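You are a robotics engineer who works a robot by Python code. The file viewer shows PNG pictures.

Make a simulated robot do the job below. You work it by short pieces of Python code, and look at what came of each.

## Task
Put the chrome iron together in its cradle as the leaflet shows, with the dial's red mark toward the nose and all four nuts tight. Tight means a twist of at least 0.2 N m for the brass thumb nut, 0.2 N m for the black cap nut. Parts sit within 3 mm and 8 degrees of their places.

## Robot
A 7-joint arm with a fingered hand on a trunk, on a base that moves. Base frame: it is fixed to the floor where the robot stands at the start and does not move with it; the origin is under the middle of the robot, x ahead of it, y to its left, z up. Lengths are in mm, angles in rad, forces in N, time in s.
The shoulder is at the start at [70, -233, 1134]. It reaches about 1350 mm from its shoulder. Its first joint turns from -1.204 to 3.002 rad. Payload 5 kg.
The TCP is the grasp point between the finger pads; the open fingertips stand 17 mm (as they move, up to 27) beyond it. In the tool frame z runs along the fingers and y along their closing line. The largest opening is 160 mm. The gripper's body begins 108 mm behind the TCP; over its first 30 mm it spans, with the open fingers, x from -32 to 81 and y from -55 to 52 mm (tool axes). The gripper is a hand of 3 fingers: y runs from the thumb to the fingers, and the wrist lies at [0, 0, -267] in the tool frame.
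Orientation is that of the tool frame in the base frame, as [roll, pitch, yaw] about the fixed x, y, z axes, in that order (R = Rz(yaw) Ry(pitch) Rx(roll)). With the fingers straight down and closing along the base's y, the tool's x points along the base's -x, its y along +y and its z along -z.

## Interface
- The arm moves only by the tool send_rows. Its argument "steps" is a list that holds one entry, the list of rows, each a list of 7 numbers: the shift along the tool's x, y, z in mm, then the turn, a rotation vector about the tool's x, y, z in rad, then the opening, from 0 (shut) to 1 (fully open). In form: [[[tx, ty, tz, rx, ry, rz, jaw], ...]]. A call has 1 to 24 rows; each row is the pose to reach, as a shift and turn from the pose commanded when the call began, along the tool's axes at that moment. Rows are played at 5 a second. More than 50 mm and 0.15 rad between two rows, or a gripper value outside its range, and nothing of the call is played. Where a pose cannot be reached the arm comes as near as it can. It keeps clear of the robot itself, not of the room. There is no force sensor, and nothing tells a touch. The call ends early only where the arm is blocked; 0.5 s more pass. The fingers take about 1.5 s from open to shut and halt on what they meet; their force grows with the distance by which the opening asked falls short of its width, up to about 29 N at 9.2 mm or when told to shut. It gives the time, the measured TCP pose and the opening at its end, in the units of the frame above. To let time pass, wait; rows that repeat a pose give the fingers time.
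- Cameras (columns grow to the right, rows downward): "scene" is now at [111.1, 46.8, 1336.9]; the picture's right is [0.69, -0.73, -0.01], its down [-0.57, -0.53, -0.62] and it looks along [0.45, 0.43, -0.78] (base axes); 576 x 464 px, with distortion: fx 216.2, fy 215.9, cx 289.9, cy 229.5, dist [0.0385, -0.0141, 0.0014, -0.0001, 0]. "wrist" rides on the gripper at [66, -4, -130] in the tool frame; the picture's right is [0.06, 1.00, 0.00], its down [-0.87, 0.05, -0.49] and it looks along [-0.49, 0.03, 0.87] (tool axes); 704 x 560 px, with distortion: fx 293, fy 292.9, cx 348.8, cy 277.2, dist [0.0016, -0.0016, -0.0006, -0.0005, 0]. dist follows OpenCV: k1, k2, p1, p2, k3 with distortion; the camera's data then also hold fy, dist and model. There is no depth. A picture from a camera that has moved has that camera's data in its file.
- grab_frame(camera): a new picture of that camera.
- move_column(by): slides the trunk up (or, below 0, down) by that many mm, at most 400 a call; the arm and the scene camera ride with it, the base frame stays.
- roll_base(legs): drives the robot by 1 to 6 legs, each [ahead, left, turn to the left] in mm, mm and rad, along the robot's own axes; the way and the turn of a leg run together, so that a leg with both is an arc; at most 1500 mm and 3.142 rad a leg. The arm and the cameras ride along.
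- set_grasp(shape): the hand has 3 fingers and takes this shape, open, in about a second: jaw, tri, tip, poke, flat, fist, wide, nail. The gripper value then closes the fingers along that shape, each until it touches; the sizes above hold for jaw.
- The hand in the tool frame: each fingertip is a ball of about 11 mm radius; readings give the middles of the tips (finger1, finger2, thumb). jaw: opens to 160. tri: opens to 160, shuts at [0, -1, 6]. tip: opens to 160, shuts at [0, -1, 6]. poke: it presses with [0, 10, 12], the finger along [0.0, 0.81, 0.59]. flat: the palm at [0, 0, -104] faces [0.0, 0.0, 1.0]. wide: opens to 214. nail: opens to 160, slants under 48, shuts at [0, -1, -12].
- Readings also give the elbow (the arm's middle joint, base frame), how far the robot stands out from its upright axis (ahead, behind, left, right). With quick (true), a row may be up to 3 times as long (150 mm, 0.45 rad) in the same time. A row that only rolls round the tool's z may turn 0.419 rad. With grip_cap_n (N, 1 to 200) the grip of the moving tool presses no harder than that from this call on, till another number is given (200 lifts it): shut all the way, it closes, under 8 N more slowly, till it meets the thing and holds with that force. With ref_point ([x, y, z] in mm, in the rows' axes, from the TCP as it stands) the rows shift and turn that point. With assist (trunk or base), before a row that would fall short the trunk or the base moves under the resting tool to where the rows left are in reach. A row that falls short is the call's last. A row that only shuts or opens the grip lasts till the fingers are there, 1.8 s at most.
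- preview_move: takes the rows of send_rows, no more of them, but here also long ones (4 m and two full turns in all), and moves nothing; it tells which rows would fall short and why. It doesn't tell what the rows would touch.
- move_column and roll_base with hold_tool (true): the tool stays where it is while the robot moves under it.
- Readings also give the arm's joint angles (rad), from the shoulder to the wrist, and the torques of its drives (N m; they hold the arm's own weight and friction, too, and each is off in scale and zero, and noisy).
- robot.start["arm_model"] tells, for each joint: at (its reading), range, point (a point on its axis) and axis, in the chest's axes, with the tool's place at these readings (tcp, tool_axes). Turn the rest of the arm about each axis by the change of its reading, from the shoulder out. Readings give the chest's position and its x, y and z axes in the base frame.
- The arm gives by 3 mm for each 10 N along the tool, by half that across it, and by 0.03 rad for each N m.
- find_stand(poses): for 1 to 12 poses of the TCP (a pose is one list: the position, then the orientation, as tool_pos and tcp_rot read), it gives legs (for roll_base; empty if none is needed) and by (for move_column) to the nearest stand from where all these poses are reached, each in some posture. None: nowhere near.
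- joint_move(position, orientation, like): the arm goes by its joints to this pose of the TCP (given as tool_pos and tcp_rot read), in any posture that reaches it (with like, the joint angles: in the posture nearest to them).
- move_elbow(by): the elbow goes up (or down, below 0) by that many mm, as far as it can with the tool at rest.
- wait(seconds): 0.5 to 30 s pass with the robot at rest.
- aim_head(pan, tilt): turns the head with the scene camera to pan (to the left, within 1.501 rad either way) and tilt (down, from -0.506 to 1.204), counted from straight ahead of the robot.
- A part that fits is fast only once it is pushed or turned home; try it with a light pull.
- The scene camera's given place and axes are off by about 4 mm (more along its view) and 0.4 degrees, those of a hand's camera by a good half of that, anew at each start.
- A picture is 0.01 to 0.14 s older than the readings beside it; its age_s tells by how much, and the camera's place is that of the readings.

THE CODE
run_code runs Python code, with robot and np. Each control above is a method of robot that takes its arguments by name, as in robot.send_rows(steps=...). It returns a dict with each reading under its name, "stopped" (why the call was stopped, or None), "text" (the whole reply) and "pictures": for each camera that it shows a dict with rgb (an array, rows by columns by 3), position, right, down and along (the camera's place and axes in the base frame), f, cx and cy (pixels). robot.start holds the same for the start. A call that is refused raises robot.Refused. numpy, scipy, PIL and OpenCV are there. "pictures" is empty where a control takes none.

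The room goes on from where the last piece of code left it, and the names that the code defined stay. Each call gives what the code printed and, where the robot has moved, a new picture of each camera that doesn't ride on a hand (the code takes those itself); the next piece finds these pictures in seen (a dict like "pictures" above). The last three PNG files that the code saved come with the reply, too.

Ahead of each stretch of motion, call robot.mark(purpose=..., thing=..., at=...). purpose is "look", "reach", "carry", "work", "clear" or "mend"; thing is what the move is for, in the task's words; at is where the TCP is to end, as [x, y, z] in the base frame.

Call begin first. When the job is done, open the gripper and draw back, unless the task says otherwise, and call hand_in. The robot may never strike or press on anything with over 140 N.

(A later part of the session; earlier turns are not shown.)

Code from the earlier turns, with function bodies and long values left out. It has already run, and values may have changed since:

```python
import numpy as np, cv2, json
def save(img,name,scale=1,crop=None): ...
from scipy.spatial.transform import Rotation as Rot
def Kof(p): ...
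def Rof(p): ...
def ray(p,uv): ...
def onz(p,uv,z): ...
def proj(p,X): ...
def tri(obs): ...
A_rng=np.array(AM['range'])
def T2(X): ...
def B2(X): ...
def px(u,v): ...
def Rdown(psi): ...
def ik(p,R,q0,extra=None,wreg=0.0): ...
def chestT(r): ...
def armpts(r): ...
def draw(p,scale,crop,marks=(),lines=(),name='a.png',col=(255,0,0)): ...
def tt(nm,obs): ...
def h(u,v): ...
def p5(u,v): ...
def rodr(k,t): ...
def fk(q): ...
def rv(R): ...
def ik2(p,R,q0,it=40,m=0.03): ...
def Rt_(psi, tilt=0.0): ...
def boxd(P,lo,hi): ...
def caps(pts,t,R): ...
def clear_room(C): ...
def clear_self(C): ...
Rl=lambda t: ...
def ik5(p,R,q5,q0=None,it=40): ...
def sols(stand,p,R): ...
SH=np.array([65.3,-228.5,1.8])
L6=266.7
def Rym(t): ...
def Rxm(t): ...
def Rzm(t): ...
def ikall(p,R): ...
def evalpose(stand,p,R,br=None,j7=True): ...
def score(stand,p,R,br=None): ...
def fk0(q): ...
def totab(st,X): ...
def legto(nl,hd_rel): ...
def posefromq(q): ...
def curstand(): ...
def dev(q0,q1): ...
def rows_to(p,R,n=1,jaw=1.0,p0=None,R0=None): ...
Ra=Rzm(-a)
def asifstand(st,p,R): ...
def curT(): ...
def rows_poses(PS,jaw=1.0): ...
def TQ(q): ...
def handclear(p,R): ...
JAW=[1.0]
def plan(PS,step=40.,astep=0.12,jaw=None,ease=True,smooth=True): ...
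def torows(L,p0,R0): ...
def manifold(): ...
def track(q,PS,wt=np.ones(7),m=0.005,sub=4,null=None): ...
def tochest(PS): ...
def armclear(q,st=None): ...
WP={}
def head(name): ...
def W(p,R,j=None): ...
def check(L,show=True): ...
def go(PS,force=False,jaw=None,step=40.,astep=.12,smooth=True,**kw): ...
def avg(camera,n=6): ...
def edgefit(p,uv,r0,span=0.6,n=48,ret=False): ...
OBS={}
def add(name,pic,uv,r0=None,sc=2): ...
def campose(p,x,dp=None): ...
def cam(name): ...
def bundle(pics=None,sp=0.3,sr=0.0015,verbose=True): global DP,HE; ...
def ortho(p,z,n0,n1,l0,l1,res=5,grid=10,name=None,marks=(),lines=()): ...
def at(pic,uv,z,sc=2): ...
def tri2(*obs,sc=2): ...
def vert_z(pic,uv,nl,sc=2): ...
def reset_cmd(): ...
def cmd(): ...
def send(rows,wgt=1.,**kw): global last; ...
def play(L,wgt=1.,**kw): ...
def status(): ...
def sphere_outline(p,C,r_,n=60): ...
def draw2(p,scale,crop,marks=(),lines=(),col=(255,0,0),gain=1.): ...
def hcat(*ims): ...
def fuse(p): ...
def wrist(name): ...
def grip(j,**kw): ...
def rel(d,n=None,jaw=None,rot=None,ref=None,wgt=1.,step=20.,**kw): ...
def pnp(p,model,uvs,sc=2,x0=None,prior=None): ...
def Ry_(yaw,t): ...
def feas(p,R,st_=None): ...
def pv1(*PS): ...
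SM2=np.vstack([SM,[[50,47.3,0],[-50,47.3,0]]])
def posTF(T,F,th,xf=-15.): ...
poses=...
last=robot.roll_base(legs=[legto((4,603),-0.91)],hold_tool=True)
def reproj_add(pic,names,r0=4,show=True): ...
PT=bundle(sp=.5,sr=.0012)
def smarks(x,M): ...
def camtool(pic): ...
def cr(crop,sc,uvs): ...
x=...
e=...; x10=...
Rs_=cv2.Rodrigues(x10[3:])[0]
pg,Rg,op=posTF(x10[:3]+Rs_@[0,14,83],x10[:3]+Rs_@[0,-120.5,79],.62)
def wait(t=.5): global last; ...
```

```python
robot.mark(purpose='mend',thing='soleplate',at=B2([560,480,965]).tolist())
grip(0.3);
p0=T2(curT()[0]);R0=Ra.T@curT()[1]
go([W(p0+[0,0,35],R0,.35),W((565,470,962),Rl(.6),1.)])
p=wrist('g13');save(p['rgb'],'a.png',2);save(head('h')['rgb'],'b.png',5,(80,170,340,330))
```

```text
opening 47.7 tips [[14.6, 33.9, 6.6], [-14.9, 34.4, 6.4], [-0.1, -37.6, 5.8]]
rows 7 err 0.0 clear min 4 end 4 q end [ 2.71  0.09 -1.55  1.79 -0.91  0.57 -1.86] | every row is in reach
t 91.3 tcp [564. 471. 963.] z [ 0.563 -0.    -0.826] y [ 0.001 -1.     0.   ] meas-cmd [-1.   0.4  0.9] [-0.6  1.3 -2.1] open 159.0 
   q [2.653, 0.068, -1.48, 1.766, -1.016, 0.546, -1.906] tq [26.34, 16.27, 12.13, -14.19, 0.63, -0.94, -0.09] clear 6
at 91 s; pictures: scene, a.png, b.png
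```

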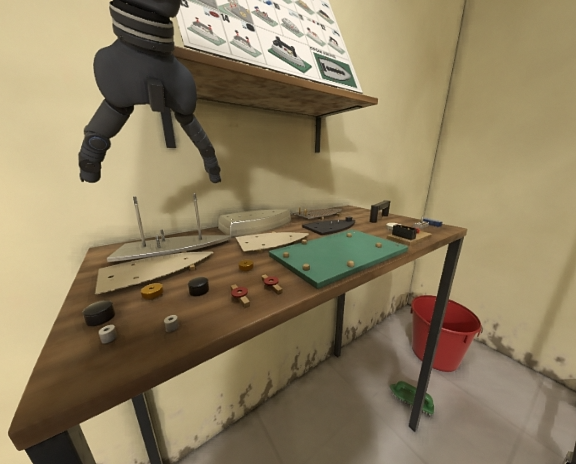

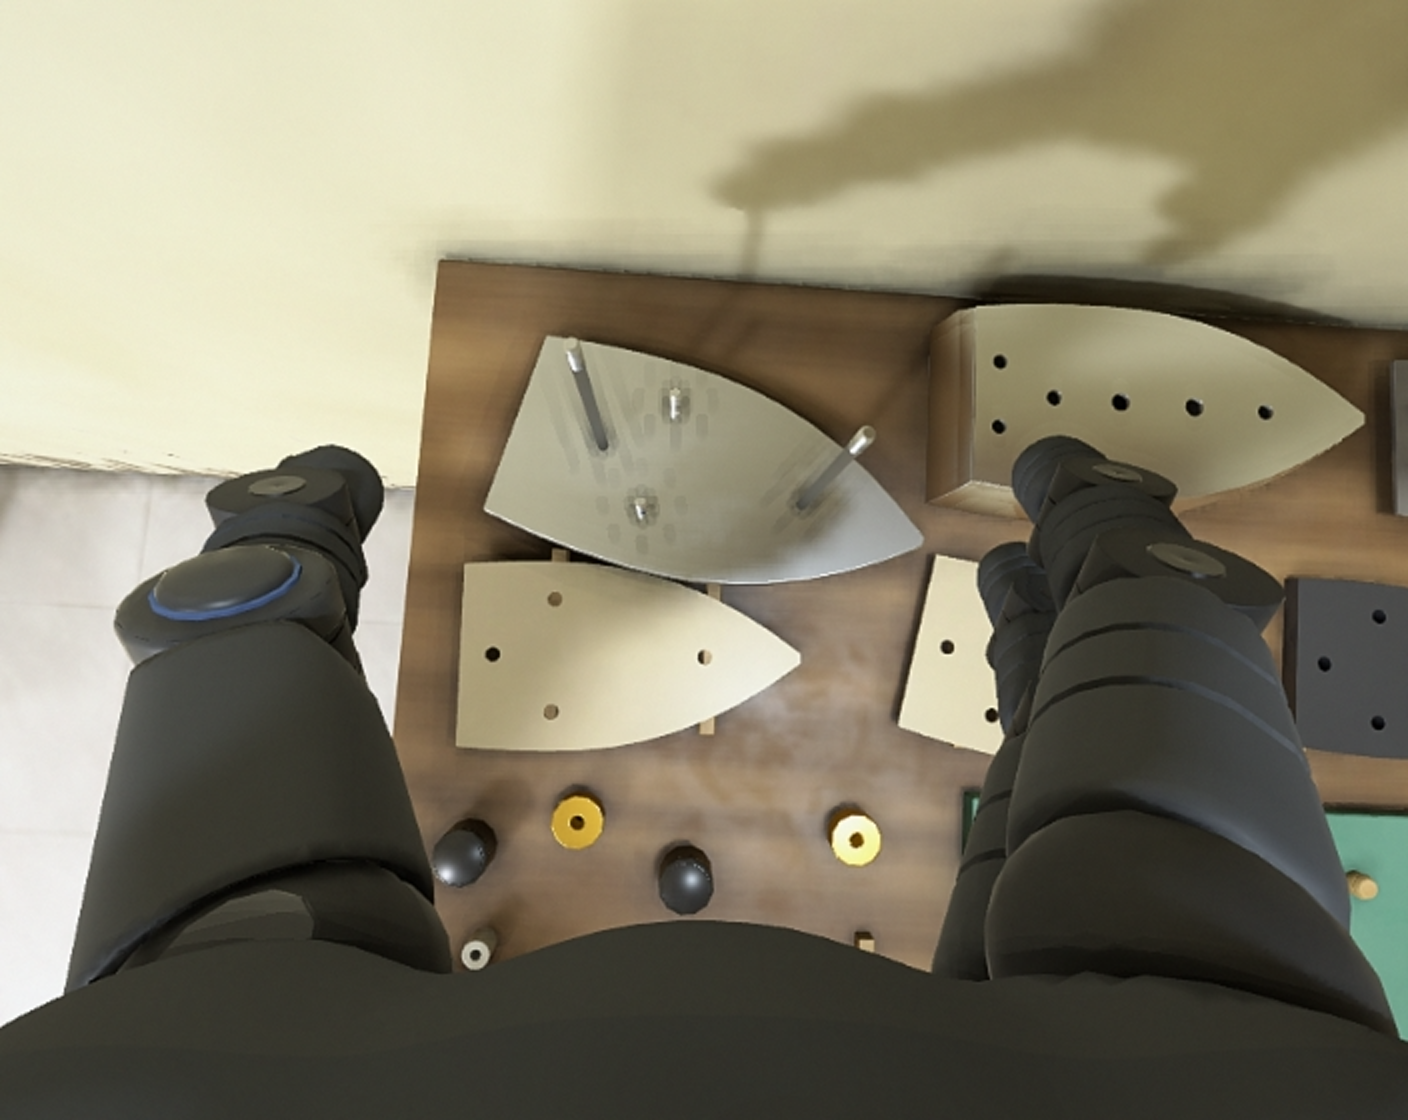

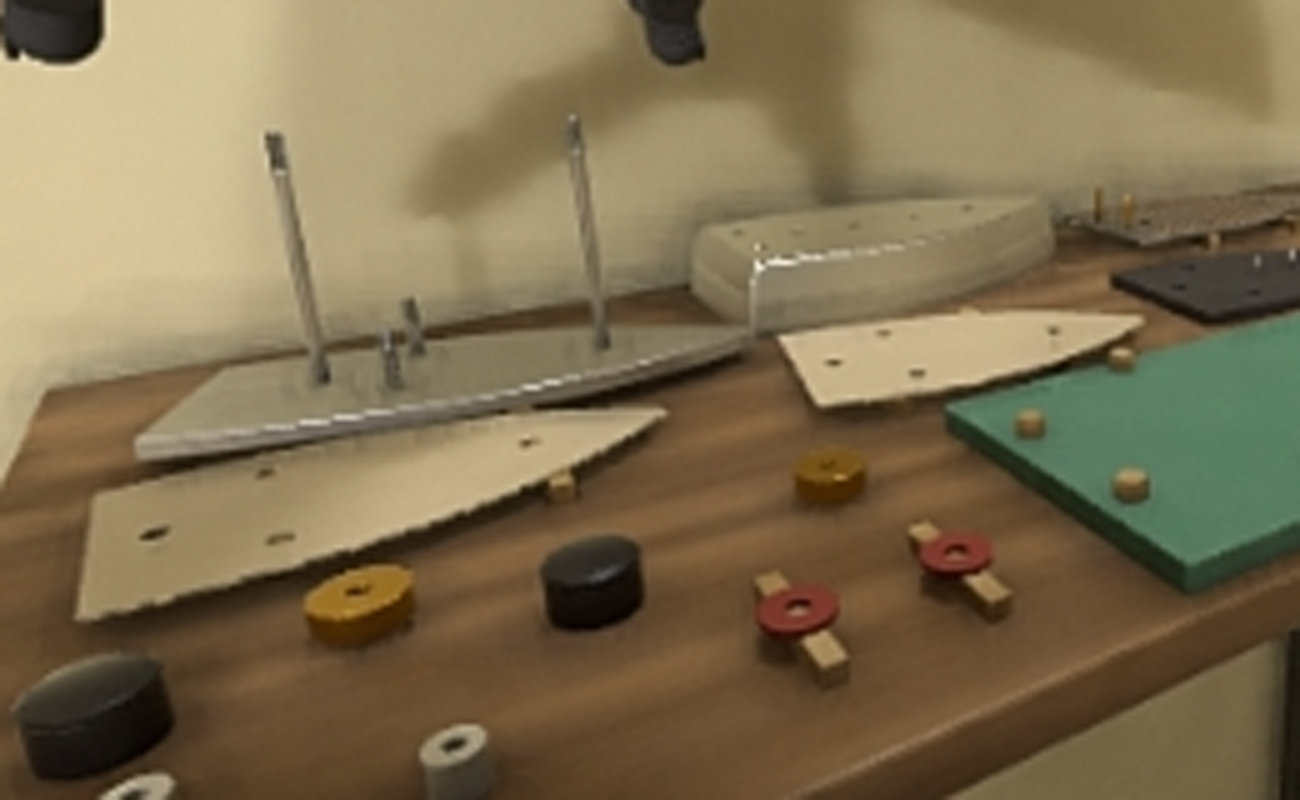

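```python
m2old={k:PT[k] for k in PT if k[:2]=='m2'}
reproj_add('g13',['m1_r','m1_a','m1_b','m1_f','cv_p1','cv_p2','cv_r','cv_lamp','cv_dial','cv_f','pp_r','pp_a','nut1'])
add('nut2','g13',(856,840),4)
PT=bundle(sp=.5,sr=.0012)
SM2[6]=[49,46.7,0];SM2[7]=[-49,46.7,0]
SM3=np.vstack([SM2,[[0,-172.5,0]]])
xs,e=pnp('g13',SM3,[(572,344),(866,432),(674,391),(642,509),(603,446),(801,504),(547,336),(485,510),(922,541)],x0=np.r_[630,520,808,0,0,-.25]);print(xs,e)
# outline of the soleplate from the first close view
raw=ortho('s3',807,580,730,370,620,res=6,name='tmp.png',grid=0)
HW=np.array([(0,49.3),(20,52.3),(40,54.6),(60,55.8),(77,56.1),(95,55.3),(110,53.6),(125,51),(140,47),(155,41.7),(170,35),(185,26.3),(200,16.5),(212,8),(219.5,2.6)])
def sole_outline(z=0):
    y=46.7-HW[:,0];return np.vstack([np.c_[HW[:,1],y,0*y+z],np.c_[-HW[::-1,1],y[::-1],0*y+z],[[HW[0,1],y[0],z]]])
save(draw2(cam('g13'),4,(220,150,500,330),marks=smarks(xs,SM3),lines=[smarks(xs,sole_outline())]),'a.png')
O=T2(smarks(xs,sole_outline()));print(O[[0,2,4,5,6,8,14,21,23,24,25,27,29]].round(1))
ortho('g13',808,440,730,330,620,res=4.5,name='b.png')
```

```text
[('m1_r', [-0.6, 0.5], np.float64(0.05)), ('m1_a', [-0.5, 0.6], np.float64(0.06)), ('m1_b', [-0.6, 0.7], np.float64(0.05)), ('m1_f', [-0.3, 0.9], np.float64(0.05)), ('cv_p1', [0.3, -0.2], np.float64(0.07)), ('cv_p2', [0.1, 0.2], np.float64(0.09)), ('cv_r', [0.1, -0.1], np.float64(0.08)), ('cv_lamp', [0.5, 0.0], np.float64(0.15)), ('cv_dial', [0.5, -0.1], np.float64(0.15)), ('cv_f', [0.6, 0.3], np.float64(0.12)), ('pp_r', [0.8, 0.4], np.float64(0.03)), ('pp_a', [0.3, 0.0], np.float64(0.03)), ('nut1', [-0.6, 0.6], np.float64(0.05))]
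HE [ 1.91  1.96 -2.11] [-0.21   0.052 -0.3  ] sd [1.18 0.78 1.15] [0.106 0.068 0.085]
g13 rms px 0.17 dp [ 0.3  -0.13 -0.71] [-0.2  0.  -0.2] []
g4 rms px 0.22 dp [ 0.03 -0.18  0.3 ] [ 0.1 -0.1  0.6] []
g6 rms px 0.15 dp [-0.17  0.11  0.34] [0.4 0.6 0.1] []
leaf rms px 0.15 dp [-0.08 -0.1  -0.02] [-0.2  0.3 -0.1] []
s1 rms px 0.13 dp [-0.05  0.16  0.33] [-0.3 -0.6  0.4] []
s2 rms px 0.19 dp [-0.23  0.46  0.  ] [ 0.7 -0.   0.1] []
s3 rms px 0.20 dp [ 0.12 -0.22 -0.35] [ 0.1  0.3 -0.6] []
w2 rms px 0.23 dp [ 0.07 -0.06  0.  ] [-0.3 -0.3 -0. ] []
[621.089 514.76  808.837   0.002   0.084  -0.226] 3.929655471238391
[[679.4 549.3 804.3]
 [675.6 509.1 804.2]
 [668.8 472.7 804.4]
 [664.  455.3 804.6]
 [659.  441.1 804.9]
 [645.9 413.3 805.6]
 [585.  345.8 810. ]
 [554.6 434.3 813.5]
 [554.9 465.  813.8]
 [556.6 480.  813.9]
 [559.8 497.8 813.8]
 [569.6 533.5 813.4]
 [583.7 571.3 812.6]]
at 91 s; pictures: tmp.png, a.png, b.png
```

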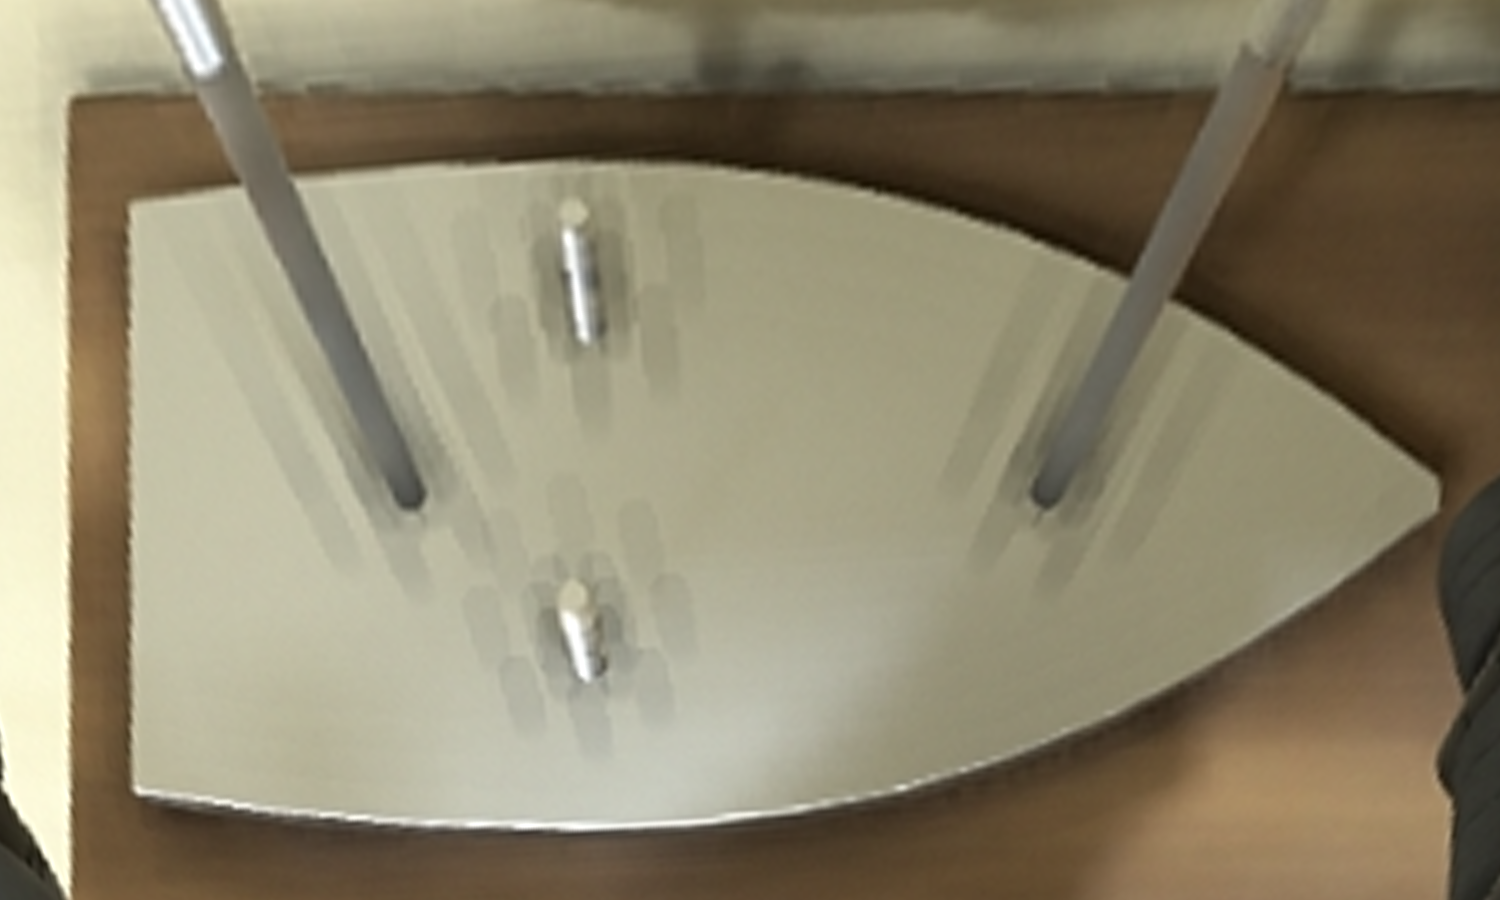

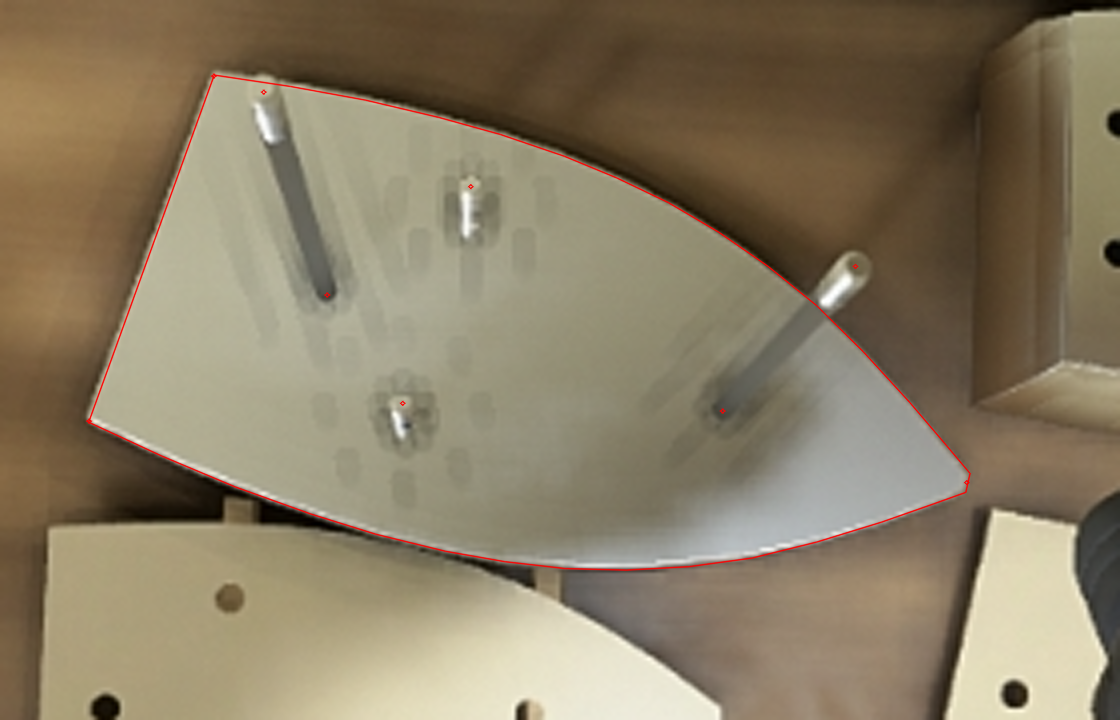

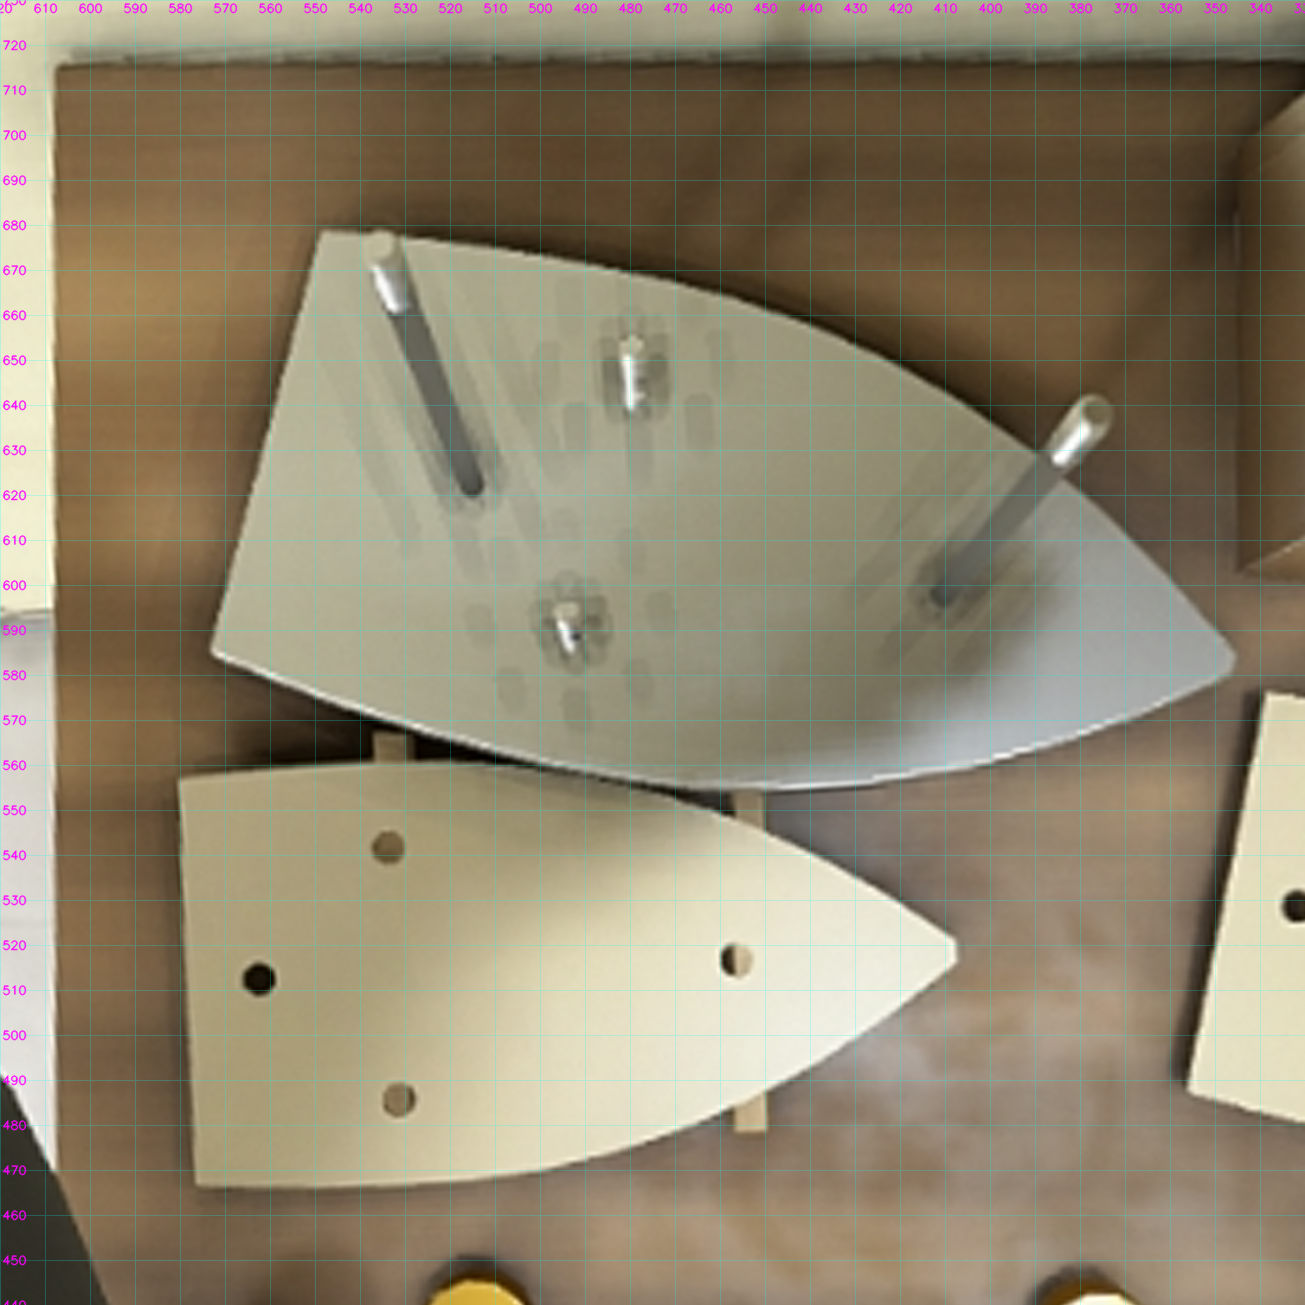

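```python
BOXES=[(np.array([521,-66,1124.]),np.array([730,455,1139.])),(np.array([540,410,1118.]),np.array([730,438,1125.])),(np.array([540,-50,1118.]),np.array([730,-24,1125.])),
       (np.array([716,410,1005.]),np.array([730,438,1125.])),(np.array([716,-50,1005.]),np.array([730,-24,1125.]))]
def leafd(P):
    u=np.array([147,0,260.]);Ln=np.linalg.norm(u);u/=Ln;w_=np.array([u[2],0,-u[0]]);V=P-np.array([530,0,1139.])
    return boxd(np.stack([V@u,P[...,1],V@w_],-1),np.array([0,-12,0.]),np.array([Ln+10,408,200.]))
def roomd(P): return np.minimum(np.minimum(np.min([boxd(P,*b) for b in BOXES],0),leafd(P)),np.minimum(722-P[...,0],boxd(P,np.array([312,-226,770.]),np.array([740,612,830.]))))
def clear_room(C): return (roomd(C[:,:3])-C[:,3]).min()
def caps(pts,t,R):
    out=[]
    for A,B,r0,r1,n in [(pts[1],pts[3],75,70,10),(pts[3],pts[4],60,46,24),(pts[4],pts[5],46,39,8),(pts[5],t-R[:,2]*160,39,33,8)]:
        u=np.linspace(0,1,n)[:,None];out.append(np.c_[A+(B-A)*u,r0+(r1-r0)*u])
    out+= [np.r_[t+R@[0,y,-138],36][None] for y in(-20,20)]+[np.r_[t+R@[64,-4,-132],22][None]]
    return np.vstack(out)
def armclear(q,real=None):
    c,Rc=chestT(last);t,R,pts,ax=fk(q);C=caps(pts,t,R);C[:,:3]=C[:,:3]@Rc.T+c
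    qn=np.array(last['joint angles']);C[10:,:3]+=curT()[0]-(Rc@fk(qn)[0]+c)
    C[:,:3]=T2(C[:,:3]);return clear_room(C),C
def evalpose(stand,p,R,br=None,j7=True):
    bn,bl,hd,bz=stand;Rc=Rzm(-hd);c=np.array([bn,bl,bz]);p=np.array(p,float)
    Q,E,P5=ikall(Rc.T@(p-c),Rc.T@R)
    m=np.minimum(Q-A_rng[:,0],A_rng[:,1]-Q)[:,:7 if j7 else 6].min(1);k=(m>0)&(Q[:,1]<1.57)&(Q[:,0]>1.5)
    Q,E,P5,m=Q[k],E[k],P5[k],m[k]
    if len(Q)==0: return Q,m,m,m,E
    W_=Rc.T@(p-R[:,2]*L6-c);u=np.linspace(0,1,8)[None,:,None];u2=np.linspace(0,1,24)[None,:,None]
    P=np.concatenate([SH+(E-SH)[:,None]*u[:,3:],E[:,None]+(P5-E)[:,None]*u2,P5[:,None]+(W_-P5)[:,None]*u],1)
    rr=np.r_[np.full(5,72),np.linspace(60,46,24),np.linspace(46,39,8)]
    cs=np.minimum(boxd(P,np.array([-120,-150,-700.]),np.array([130,230,90.]))-rr,np.linalg.norm(P-[40,0,230],axis=-1)-110-rr).min(1)
    return Q,m,(roomd(P@Rc.T+c)-rr).min(1),cs,E@Rc.T+c
def go(PS,force=False,jaw=None,step=40.,astep=.12,smooth=True,minclear=6,**kw):
    L=plan(PS,jaw=jaw,step=step,astep=astep,smooth=smooth)
    ok=check(L)
    if (ok and CL[0]>=minclear) or force: play(L,**kw);status();return True
    print('NOT PLAYED');return False
CL=[0]
def check(L,show=True):
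    q=np.array(last['joint angles']);t,R,_,_=fk(q);p0,R0=curT();c,Rc=chestT(last)
    PS=tochest(L);dR=R0.T@(Rc@R);dp=Rc.T@(Rc@t+c-p0)
    PS=[(p+dp,Rr@dR) for p,Rr in PS]
    Qs=track(q,PS,sub=2);err=max(np.linalg.norm(fk(x)[0]-y[0]) for x,y in zip(Qs,PS))
    cl=[armclear(x)[0] for x in Qs];CL[0]=min(cl)
    idx=np.unique(np.linspace(0,len(L)-1,min(24,len(L))).round().astype(int))
    tx=robot.preview_move(steps=[torows([L[i] for i in idx],p0,R0)])['text'].split('\n')[0]
    if show: print('rows',len(L),'err %.1f'%err,'clear min %.0f end %.0f'%(min(cl),cl[-1]),'q end',Qs[-1].round(2),'|',tx[:200])
    return tx.startswith('every row')
xs,e=pnp('g13',SM3[[0,1,2,4,5,6,7,8]],[(572,342),(866,432),(674,391),(603,446),(801,504),(547,336),(485,510),(922,541)],x0=xs);print(xs,e)
Rs_=cv2.Rodrigues(xs[3:])[0];print(status())
for far in ('thumb','fingers'):
  for lean in (0,.06,.12,.2):
    R=Rs_@Rot.from_rotvec([-lean,0,0]).as_matrix()@Rdown(np.pi if far=='thumb' else 0);p_=xs[:3]+Rs_@[0,-43,4.5]-5.5*R[:,2]
    print(far,lean,(p_-267*R[:,2]).round(0))
    for stn in [curstand(),(4,600,-.91,625),(4,720,-.91,625),(4,800,-.91,625)]: print('    ',np.round(stn,1),feas(p_,R,stn))
```

```text
[621.812 514.846 808.432   0.001   0.087  -0.229] 0.8484983718745696
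t 91.3 tcp [564. 471. 963.] z [ 0.563 -0.    -0.826] y [ 0.001 -1.     0.   ] meas-cmd [-1.   0.4  0.9] [-0.6  1.3 -2.1] open 159.0 
   q [2.653, 0.068, -1.48, 1.766, -1.016, 0.546, -1.906] tq [26.34, 16.27, 12.13, -14.19, 0.63, -0.94, -0.09] clear 4 
None
thumb 0 [ 636.  470. 1085.]
     [  3.8 600.6  -0.9 720.8] n51 best -0.06 q[ 2.66 -0.34 -1.84  1.33 -1.19  1.21 -0.52] room -3 self 8
     [  4.  600.   -0.9 625. ] n78 best -0.20 q[ 2.89 -0.33 -2.11  1.31 -0.36  1.5   0.03] room -9 self -20
     [  4.  720.   -0.9 625. ] n95 best -0.04 q[ 2.86 -0.29 -2.3   1.32 -0.22  1.51 -0.03] room -1 self -4
     [  4.  800.   -0.9 625. ] n71 best 0.05 q[ 2.82 -0.28 -2.42  1.28 -0.25  1.52 -0.16] room 3 self 5
thumb 0.06 [ 640.  486. 1084.]
     [  3.8 600.6  -0.9 720.8] n43 best 0.01 q[ 2.64 -0.39 -1.8   1.26 -1.43  1.16 -0.71] room 9 self 2
     [  4.  600.   -0.9 625. ] n64 best -0.32 q[ 2.94 -0.36 -2.21  1.31  0.05  1.53  0.34] room -15 self -32
     [  4.  720.   -0.9 625. ] n89 best -0.14 q[ 2.89 -0.33 -2.39  1.31  0.12  1.52  0.24] room -6 self -14
     [  4.  800.   -0.9 625. ] n57 best -0.05 q[ 2.85 -0.32 -2.52  1.29  0.18  1.52  0.18] room -2 self -5
thumb 0.12 [ 643.  502. 1083.]
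     [  3.8 600.6  -0.9 720.8] none
     [  4.  600.   -0.9 625. ] n10 best -0.45 q[ 2.96 -0.4  -2.28  1.28  0.32  1.55  0.55] room -17 self -45
     [  4.  720.   -0.9 625. ] n81 best -0.26 q[ 2.91 -0.38 -2.48  1.29  0.45  1.53  0.5 ] room -13 self -26
     [  4.  800.   -0.9 625. ] n41 best -0.15 q[ 2.88 -0.36 -2.56  1.28  0.27  1.52  0.24] room 8 self -15
thumb 0.2 [ 648.  523. 1079.]
     [  3.8 600.6  -0.9 720.8] none
     [  4.  600.   -0.9 625. ] none
     [  4.  720.   -0.9 625. ] n8 best -0.33 q[ 2.6  -0.33 -2.25  1.06  1.44  1.99  1.7 ] room -16 self 26
     [  4.  800.   -0.9 625. ] n1 best -0.37 q[ 2.65 -0.36 -2.54  1.04  1.46  1.79  1.47] room -19 self 18
fingers 0 [ 636.  470. 1085.]
     [  3.8 600.6  -0.9 720.8] n40 best -0.06 q[ 2.66 -0.34 -1.84  1.33 -1.19  1.21  2.62] room -3 self 8
     [  4.  600.   -0.9 625. ] n67 best -0.22 q[ 2.88 -0.35 -2.08  1.28 -0.57  1.51  2.98] room 2 self -22
     [  4.  720.   -0.9 625. ] n84 best -0.05 q[ 2.85 -0.3  -2.28  1.31 -0.38  1.51  2.98] room 2 self -5
     [  4.  800.   -0.9 625. ] n60 best 0.05 q[ 2.82 -0.29 -2.41  1.28 -0.31  1.52  2.93] room 3 self 5
fingers 0.06 [ 640.  486. 1084.]
     [  3.8 600.6  -0.9 720.8] n32 best 0.01 q[ 2.64 -0.39 -1.8   1.26 -1.43  1.16  2.43] room 9 self 2
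     [  4.  600.   -0.9 625. ] n53 best -0.32 q[ 2.94 -0.36 -2.21  1.31  0.05  1.53 -2.8 ] room -15 self -32
     [  4.  720.   -0.9 625. ] n78 best -0.14 q[ 2.89 -0.33 -2.39  1.31  0.12  1.52 -2.91] room -6 self -14
     [  4.  800.   -0.9 625. ] n46 best -0.05 q[ 2.85 -0.32 -2.52  1.29  0.18  1.52 -2.96] room -2 self -5
fingers 0.12 [ 643.  502. 1083.]
     [  3.8 600.6  -0.9 720.8] none
     [  4.  600.   -0.9 625. ] n10 best -0.45 q[ 2.96 -0.4  -2.28  1.28  0.32  1.55 -2.59] room -17 self -45
     [  4.  720.   -0.9 625. ] n70 best -0.26 q[ 2.91 -0.38 -2.48  1.29  0.45  1.53 -2.64] room -13 self -26
     [  4.  800.   -0.9 625. ] n30 best -0.15 q[ 2.88 -0.36 -2.56  1.28  0.27  1.52 -2.91] room 8 self -15
fingers 0.2 [ 648.  523. 1079.]
     [  3.8 600.6  -0.9 720.8] none
     [  4.  600.   -0.9 625. ] none
     [  4.  720.   -0.9 625. ] n8 best -0.33 q[ 2.6  -0.33 -2.25  1.06  1.44  1.99 -1.44] room -16 self 26
     [  4.  800.   -0.9 625. ] n1 best -0.37 q[ 2.65 -0.36 -2.54  1.04  1.46  1.79 -1.68] room -19 self 18
at 91 s; pictures: none, as the robot has not moved
```

```python
def sc2(stn,p,R):
    Q,m,cr_,cs,E=evalpose(stn,p,R,0)
    if len(Q)==0:return -1
    return np.minimum(m,np.minimum(cr_/50,cs/100)).max()
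cpk=xs[:3]+Rs_@[0,-53,68]
for th in (1.2,1.35,1.5):
    Rp=Rs_@Rl(th);Rc_=Rl(th);res=[]
    for bl in (600,680,760,840,920):
      for hd in (-1.1,-.9,-.7):
        for z in (625,720,820,920):
            stn=(4,bl,hd,z);res.append((min(sc2(stn,cpk+50*Rp[:,2],Rp),sc2(stn,np.array([384,198,884])+50*Rc_[:,2],Rc_),sc2(stn,np.array([384,198,925])+50*Rc_[:,2],Rc_)),stn))
    res.sort(reverse=True);print(th,[(round(x[0],2),x[1]) for x in res[:6]],[round(x[0],2) for x in res if x[1]==(4,600,-.9,720)])
```

```text
1.2 [(np.float64(0.49), (4, 840, -1.1, 625)), (np.float64(0.46), (4, 760, -1.1, 625)), (np.float64(0.45), (4, 840, -0.9, 625)), (np.float64(0.44), (4, 920, -1.1, 625)), (np.float64(0.44), (4, 840, -1.1, 720)), (np.float64(0.41), (4, 760, -0.9, 625))] [np.float64(0.09)]
1.35 [(np.float64(0.49), (4, 840, -1.1, 625)), (np.float64(0.44), (4, 920, -1.1, 625)), (np.float64(0.44), (4, 840, -0.9, 625)), (np.float64(0.43), (4, 760, -1.1, 625)), (np.float64(0.38), (4, 920, -0.9, 625)), (np.float64(0.38), (4, 840, -0.7, 625))] [np.float64(0.04)]
1.5 [(np.float64(0.44), (4, 840, -1.1, 625)), (np.float64(0.41), (4, 920, -1.1, 625)), (np.float64(0.41), (4, 840, -0.9, 625)), (np.float64(0.39), (4, 760, -1.1, 625)), (np.float64(0.36), (4, 920, -0.9, 625)), (np.float64(0.34), (4, 840, -0.7, 625))] [-1]
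at 91 s; pictures: none, as the robot has not moved
```

```python
th=1.5;Rp=Rs_@Rl(th);Rc_=Rl(th)
poses.pop('soleG',None);poses['handle']=((505,-122,850),Rl(.35))
print(list(poses))
for stn in [(4,600,-.91,625),(4,650,-.95,625),(4,680,-1.0,625),(4,700,-1.05,625),(4,700,-1.05,680),(4,700,-1.05,740)]:
    print(stn,np.round([sc2(stn,cpk+50*Rp[:,2],Rp),sc2(stn,cpk-40*Rp[:,2],Rp),sc2(stn,np.array([384,198,884])+50*Rc_[:,2],Rc_),sc2(stn,np.array([384,198,925])+50*Rc_[:,2],Rc_),sc2(stn,np.array([384,198,925])-20*Rc_[:,2],Rl(1.3))],2),[round(float(sc2(stn,*poses[k])),2) for k in poses])
```

```text
['soleP', 'm1', 'm1l', 'elem', 'cover', 'coverP', 'm2', 'pp', 'plateP', 'nut', 'cap', 'cap2', 'bead', 'capG', 'blue', 'plug', 'handle']
(4, 600, -0.91, 625) [0.36 0.27 0.12 0.17 0.18] [0.34, 0.2, 0.25, 0.29, 0.38, 0.25, 0.29, 0.22, 0.07, 0.14, -1.0, -1.0, 0.2, 0.21, -1.0, 0.16, 0.15]
(4, 650, -0.95, 625) [0.42 0.32 0.19 0.24 0.25] [0.36, 0.21, 0.25, 0.28, 0.39, 0.27, 0.3, 0.2, 0.07, 0.15, -1.0, -1.0, 0.23, 0.22, -1.0, 0.12, 0.1]
(4, 680, -1.0, 625) [0.43 0.35 0.25 0.3  0.31] [0.38, 0.2, 0.26, 0.28, 0.39, 0.28, 0.3, 0.17, 0.07, 0.16, 0.01, -1.0, 0.23, 0.23, -1.0, 0.09, 0.12]
(4, 700, -1.05, 625) [0.43 0.36 0.3  0.35 0.35] [0.39, 0.2, 0.26, 0.29, 0.4, 0.31, 0.3, 0.15, 0.07, 0.17, 0.05, -1.0, 0.22, 0.22, -1.0, 0.06, 0.1]
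(4, 700, -1.05, 680) [0.4  0.3  0.23 0.28 0.28] [0.46, 0.24, 0.32, 0.27, 0.4, 0.35, 0.3, 0.19, 0.16, 0.24, 0.14, 0.11, 0.3, 0.3, -1.0, 0.18, 0.12]
(4, 700, -1.05, 740) [0.36 0.24 0.18 0.22 0.2 ] [0.48, 0.25, 0.31, 0.24, 0.38, 0.42, 0.3, 0.19, 0.25, 0.32, 0.22, 0.19, 0.23, 0.28, -1.0, 0.24, 0.14]
at 91 s; pictures: none, as the robot has not moved
```

```python
pg=cpk+50*Rp[:,2]
robot.mark(purpose='mend',thing='soleplate',at=B2(pg).tolist())
last=robot.set_grasp(shape='jaw');JAW[0]=1.
reset_cmd()
go([W((520,478,950),Rl(.8),.9)],minclear=0)
last=robot.move_column(by=-85,hold_tool=True);reset_cmd();status();print(curstand())
go([W(cpk-45*Rp[:,2],Rp,.85)])
p=wrist('k1');save(draw2(cam('k1'),2,(0,0,704,560),marks=smarks(xs,SM3),lines=[smarks(xs,sole_outline())]),'a.png')
```

```text
rows 3 err 0.0 clear min 8 end 46 q end [ 2.64  0.18 -1.41  2.01 -0.96  0.29 -1.74] | every row is in reach
t 93.3 tcp [521.8 477.9 950. ] z [ 0.717 -0.001 -0.697] y [-0.    -1.     0.001] meas-cmd [ 0.9 -0.  -0. ] [-0.6  0.7  0. ] open 147.1 
   q [2.642, 0.175, -1.412, 2.011, -0.969, 0.293, -1.742] tq [24.33, 11.72, 11.69, -16.06, 0.29, -1.21, -0.07] clear 45 
t 95.2 tcp [522.2 477.8 949.9] z [ 0.715 -0.001 -0.699] y [-0.    -1.     0.001] meas-cmd [0. 0. 0.] [0. 0. 0.] open 142.0 
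   q [2.7, 0.183, -1.4, 1.862, -1.002, 0.429, -1.838] tq [21.75, 12.5, 9.87, -14.52, 0.51, -1.4, -0.02] clear 44 
(np.float64(3.736259676953267), np.float64(599.7774256869179), np.float64(-0.9115251425068911), np.float64(640.1))
rows 7 err 0.0 clear min 39 end 39 q end [ 2.79  0.02 -1.53  2.19 -1.09 -0.44 -1.27] | every row is in reach
t 97.0 tcp [572.7 471.9 883.4] z [ 0.964 -0.217 -0.151] y [-0.218 -0.976  0.007] meas-cmd [ 0.  -0.5 -0.2] [ 0.7 -3.2  5.6] open 134.8 
   q [2.688, 0.017, -1.445, 2.185, -1.194, -0.476, -1.304] tq [21.86, 17.43, 9.68, -13.92, -0.97, -1.81, -0.13] clear 38
at 97 s; pictures: scene, a.png
```

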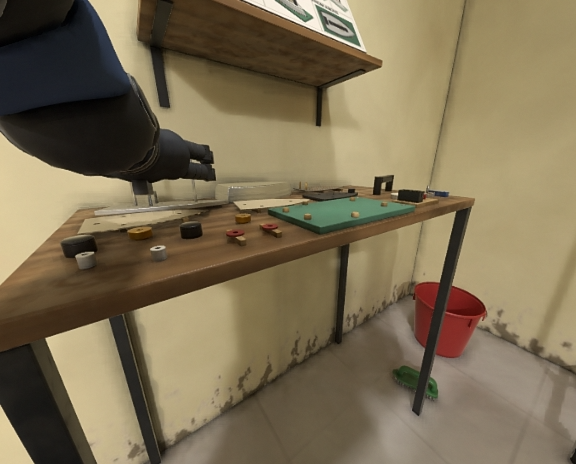

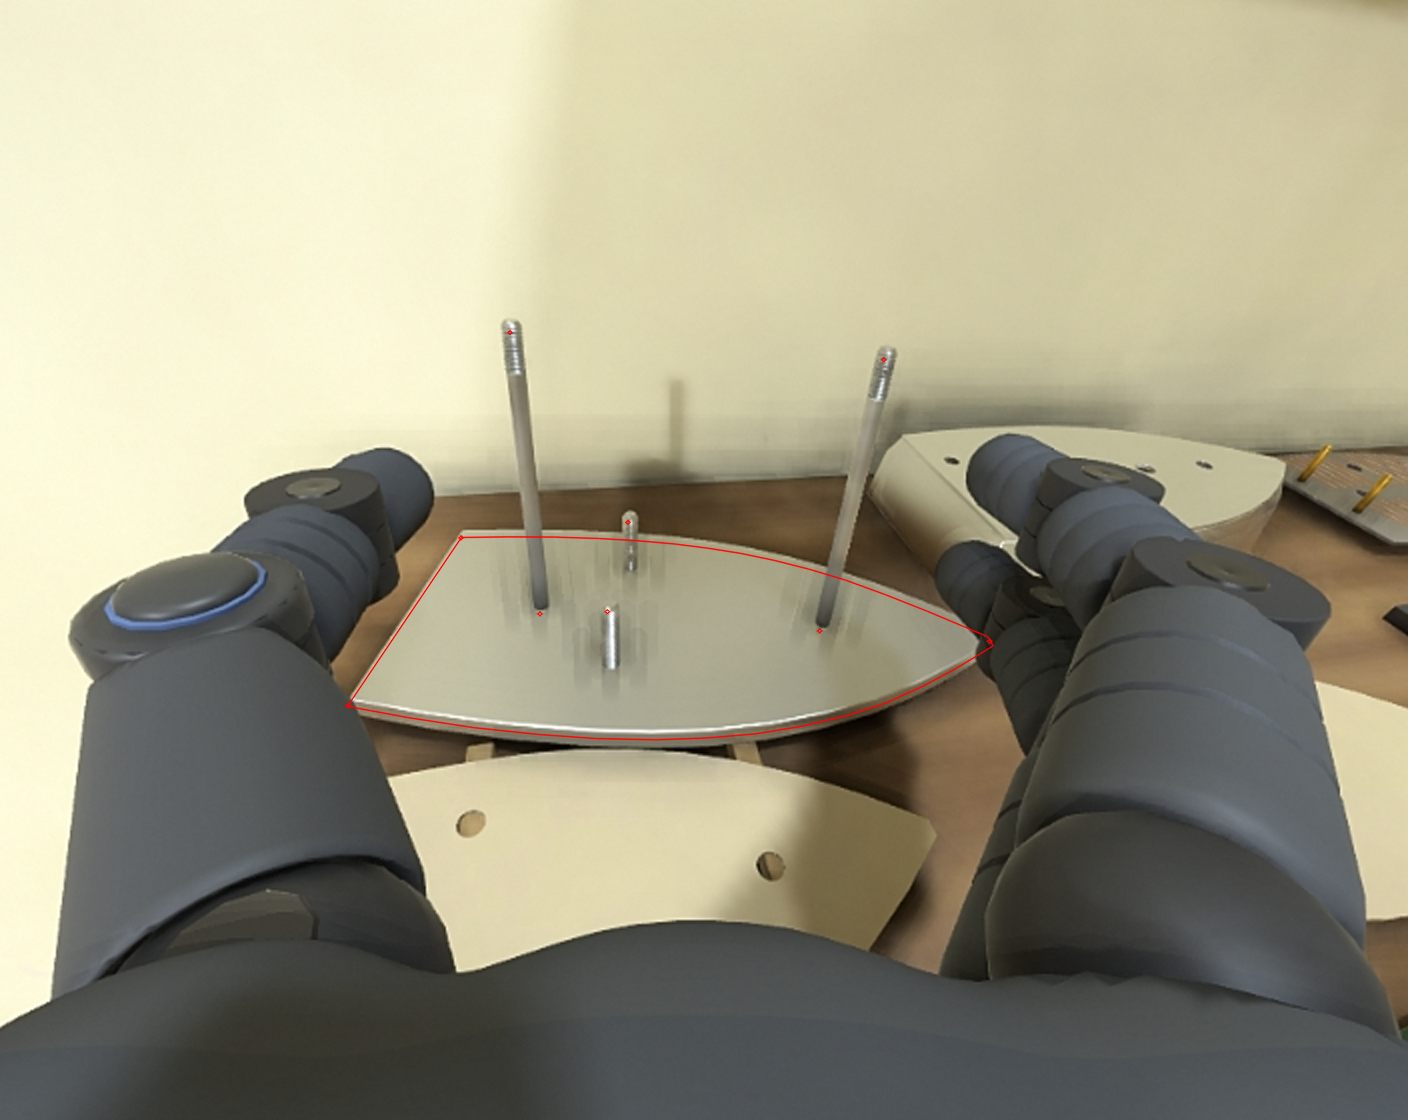

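```python
def holefit(p,X0,r_mm,span=.45):
    """centre pixel of a level round hole near table point X0, found in the top-down map"""
    res=8;h_=r_mm*2.2+3;im=ortho(p,X0[2],X0[0]-h_,X0[0]+h_,X0[1]-h_,X0[1]+h_,res=res,grid=0)
    im=cv2.resize(im,None,fx=.25,fy=.25,interpolation=cv2.INTER_AREA);k=res/4
    c,r_,e=edgefit({'rgb':im},((h_*res+.5)/4-.5,(h_*res+.5)/4-.5),r_mm*k,span=span,ret=True);c=(c+.5)*4-.5
    return np.array([X0[0]+h_-c[1]/res,X0[1]+h_-c[0]/res,X0[2]]),r_/k,e
def addh(nm,pic,uv,r_mm=3.65,z=None):
    p=cam(pic);X0=T2(onz(p,(np.array(uv)+.5)/2-.5,PT[nm][2] if z is None else z));X,r_,e=holefit(p,X0,r_mm);OBS.setdefault(nm,{})[pic]=proj(p,B2(X));return X,r_,e
for nm,uv in [('m1_a',(471,824)),('m1_f',(771,866)),('cv_r',(1146,468)),('cv_f',(1204,464))][:2]: print(addh(nm,'k1',uv),PT[nm])
p=cam('k1');print({k:(proj(p,B2(PT[k]))*2).round(0) for k in PT if k[:2] in('cv','el')})
print(addh('cv_f','k1',(1204,464)),addh('cv_p1','k1',(952,461)),addh('el_r','k1',(1356,491)) if 0 else '')
PT=bundle(sp=.5,sr=.0012);print({k:PT[k].round(1) for k in('m1_a','m1_f','cv_f','scr1','scr2','pp_r','el_r')})
xk,e=pnp(camtool('k1'),SM3[:8],[(511,322),(888,349),(630,513),(610,606),(541,605),(823,624),(462,531),(353,701)],x0=xs);print(xk,e,xs)
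```

```text
(array([542.372, 532.729, 809.278]), np.float64(3.7483153105107085), np.float64(0.0696173210589208)) [541.782 533.55  809.278]
(array([517.701, 455.824, 808.773]), np.float64(3.7225464120710456), np.float64(0.0842901921264507)) [517.12  456.417 808.773]
{'cv_p1': array([949., 464.]), 'cv_p2': array([988., 502.]), 'cv_r': array([1020.,  479.]), 'cv_lamp': array([1079.,  476.]), 'cv_dial': array([1143.,  473.]), 'cv_f': array([1201.,  469.]), 'el_r': array([1360.,  497.]), 'el_b': array([1451.,  523.]), 'el_f': array([1485.,  491.])}
(array([657.318, 183.127, 836.893]), np.float64(3.7874622894163745), np.float64(0.25737828100232346)) (array([672.877, 319.495, 836.715]), np.float64(3.4416170325941353), np.float64(0.23575177170175615)) 
HE [ 1.44  2.12 -2.46] [-0.22   0.1   -0.225] sd [1.1  0.67 0.76] [0.092 0.061 0.08 ]
g13 rms px 0.17 dp [ 0.37 -0.12 -0.72] [-0.3 -0.1 -0.2] []
g4 rms px 0.23 dp [ 0.07 -0.27  0.28] [-0.1 -0.4  0.5] []
g6 rms px 0.16 dp [-0.13  0.03  0.33] [ 0.1  0.3 -0.1] []
k1 rms px 0.31 dp [-0.04  0.03 -0.23] [ 1.7  2.8 -0.7] []
leaf rms px 0.15 dp [-0.06 -0.14  0.03] [-0.5  0.1  0.2] []
s1 rms px 0.14 dp [-0.3   0.18  0.42] [-0.2 -0.7  0.7] []
s2 rms px 0.20 dp [-0.23  0.56  0.05] [ 0.5 -0.2  0.4] []
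s3 rms px 0.22 dp [ 0.29 -0.25 -0.31] [-0.2 -0.2 -0.5] []
w2 rms px 0.23 dp [0.06 0.05 0.05] [-0.1 -0.6  0.6] []
{'m1_a': array([541.7, 533.7, 809.3]), 'm1_f': array([516.9, 456.7, 808.9]), 'cv_f': array([652.4, 189.4, 837.6]), 'scr1': array([438.2,  83. , 811.1]), 'scr2': array([327.9,  82.9, 811. ]), 'pp_r': array([530. , 128.8, 808. ]), 'el_r': array([654.4,  49.6, 810.7])}
[622.542 513.657 811.04   -0.004   0.07   -0.226] 0.8236811406821971 [621.812 514.846 808.432   0.001   0.087  -0.229]
at 97 s; pictures: none, as the robot has not moved
```

```python
Rs_=cv2.Rodrigues(xk[3:])[0];cpk=xk[:3]+Rs_@[0,-53.25-.8,67];Rp=Rs_@Rl(1.52);pg=cpk+49*Rp[:,2]
robot.mark(purpose='mend',thing='soleplate',at=B2(pg).tolist())
go([W(pg,Rp,.83)],step=30)
grip(0.0,grip_cap_n=24);wait(1.0);status()
p=wrist('k2');save(draw2(camtool('k2'),2,(0,0,704,560),marks=smarks(xk,SM3)),'a.png')
```

```text
rows 5 err 0.0 clear min 23 end 23 q end [ 2.59 -0.06 -1.54  2.04 -1.1  -0.6  -1.45] | every row is in reach
t 98.5 tcp [661.7 450.5 872.4] z [ 0.964 -0.235 -0.123] y [-0.236 -0.972  0.011] meas-cmd [-0.5  0.3 -0.2] [ 1.  -0.4 -4.2] open 132.8 
   q [2.594, -0.061, -1.534, 2.035, -1.119, -0.592, -1.442] tq [28.45, 20.28, 10.98, -12.04, -0.57, -1.79, 0.03] clear 23 
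opening 69.7 tips [[14.5, 37.5, 5.6], [-14.6, 37.6, 5.1], [-0.2, -52.4, 4.1]]
102.2 opening 57.3 tips [[14.9, 30.5, 3.9], [-15.2, 31.5, 3.7], [0.2, -41.8, 2.0]] tq [27.95, 20.57, 11.39, -12.81, -0.65, -1.72, 0.0] [661.5 449.4 872.5]
t 102.2 tcp [661.5 449.4 872.5] z [ 0.964 -0.234 -0.126] y [-0.235 -0.972  0.013] meas-cmd [-0.5 -0.5 -0.1] [-0.4  2.7 -1.3] open 57.3 
   q [2.592, -0.059, -1.536, 2.035, -1.117, -0.592, -1.445] tq [27.95, 20.57, 11.39, -12.81, -0.65, -1.72, 0.0] clear 23
at 102 s; pictures: scene, a.png
```

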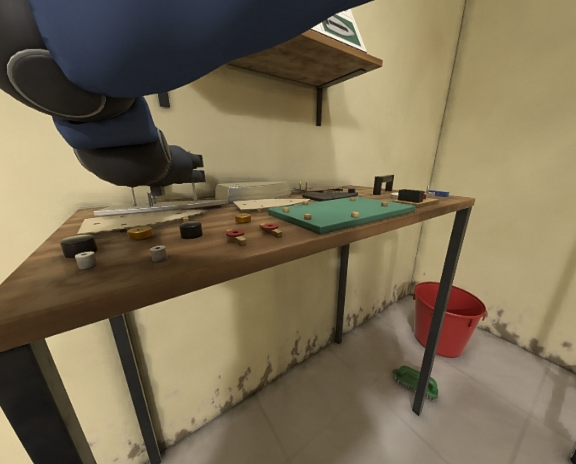

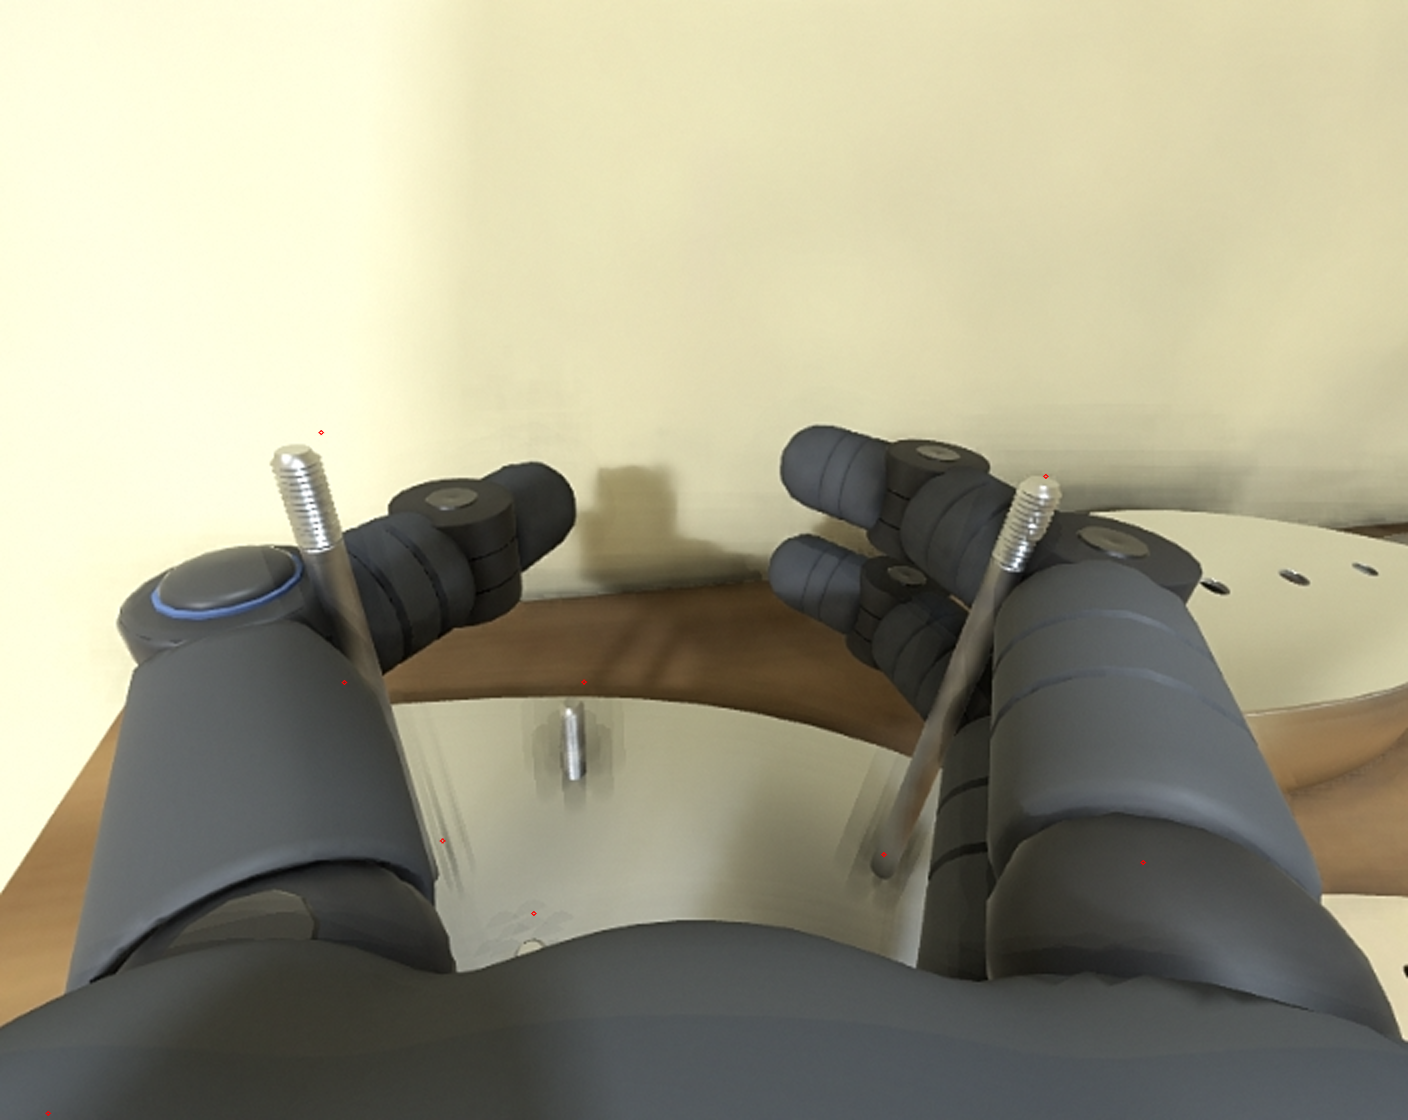

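```python
robot.mark(purpose='carry',thing='soleplate',at=B2([433,198,882]).tolist())
h0=head('h4');rel([0,0,14],n=3);print(last['fingertips'])
p=wrist('k3');h1=head('h5')
save(hcat(draw2(WP['k2'],1.6,(100,190,600,490)),draw2(p,1.6,(100,190,600,490))),'a.png');save(np.vstack([draw2(h0,7,(70,170,270,240)),draw2(h1,7,(70,170,270,240))]),'b.png')
```

```text
t 103.1 tcp [661.7 449.3 887.8] z [ 0.965 -0.233 -0.118] y [-0.233 -0.972  0.013] meas-cmd [-0.2 -0.5  1. ] [-1.5 -4.   0.8] open 57.3 
   q [2.597, -0.051, -1.525, 2.023, -1.115, -0.581, -1.463] tq [28.69, 22.98, 13.66, -14.9, -0.46, -2.7, -0.11] clear 38 
[[14.9, 30.5, 3.9], [-15.2, 31.5, 3.7], [0.2, -41.8, 2.0]]
at 103 s; pictures: scene, a.png, b.png
```

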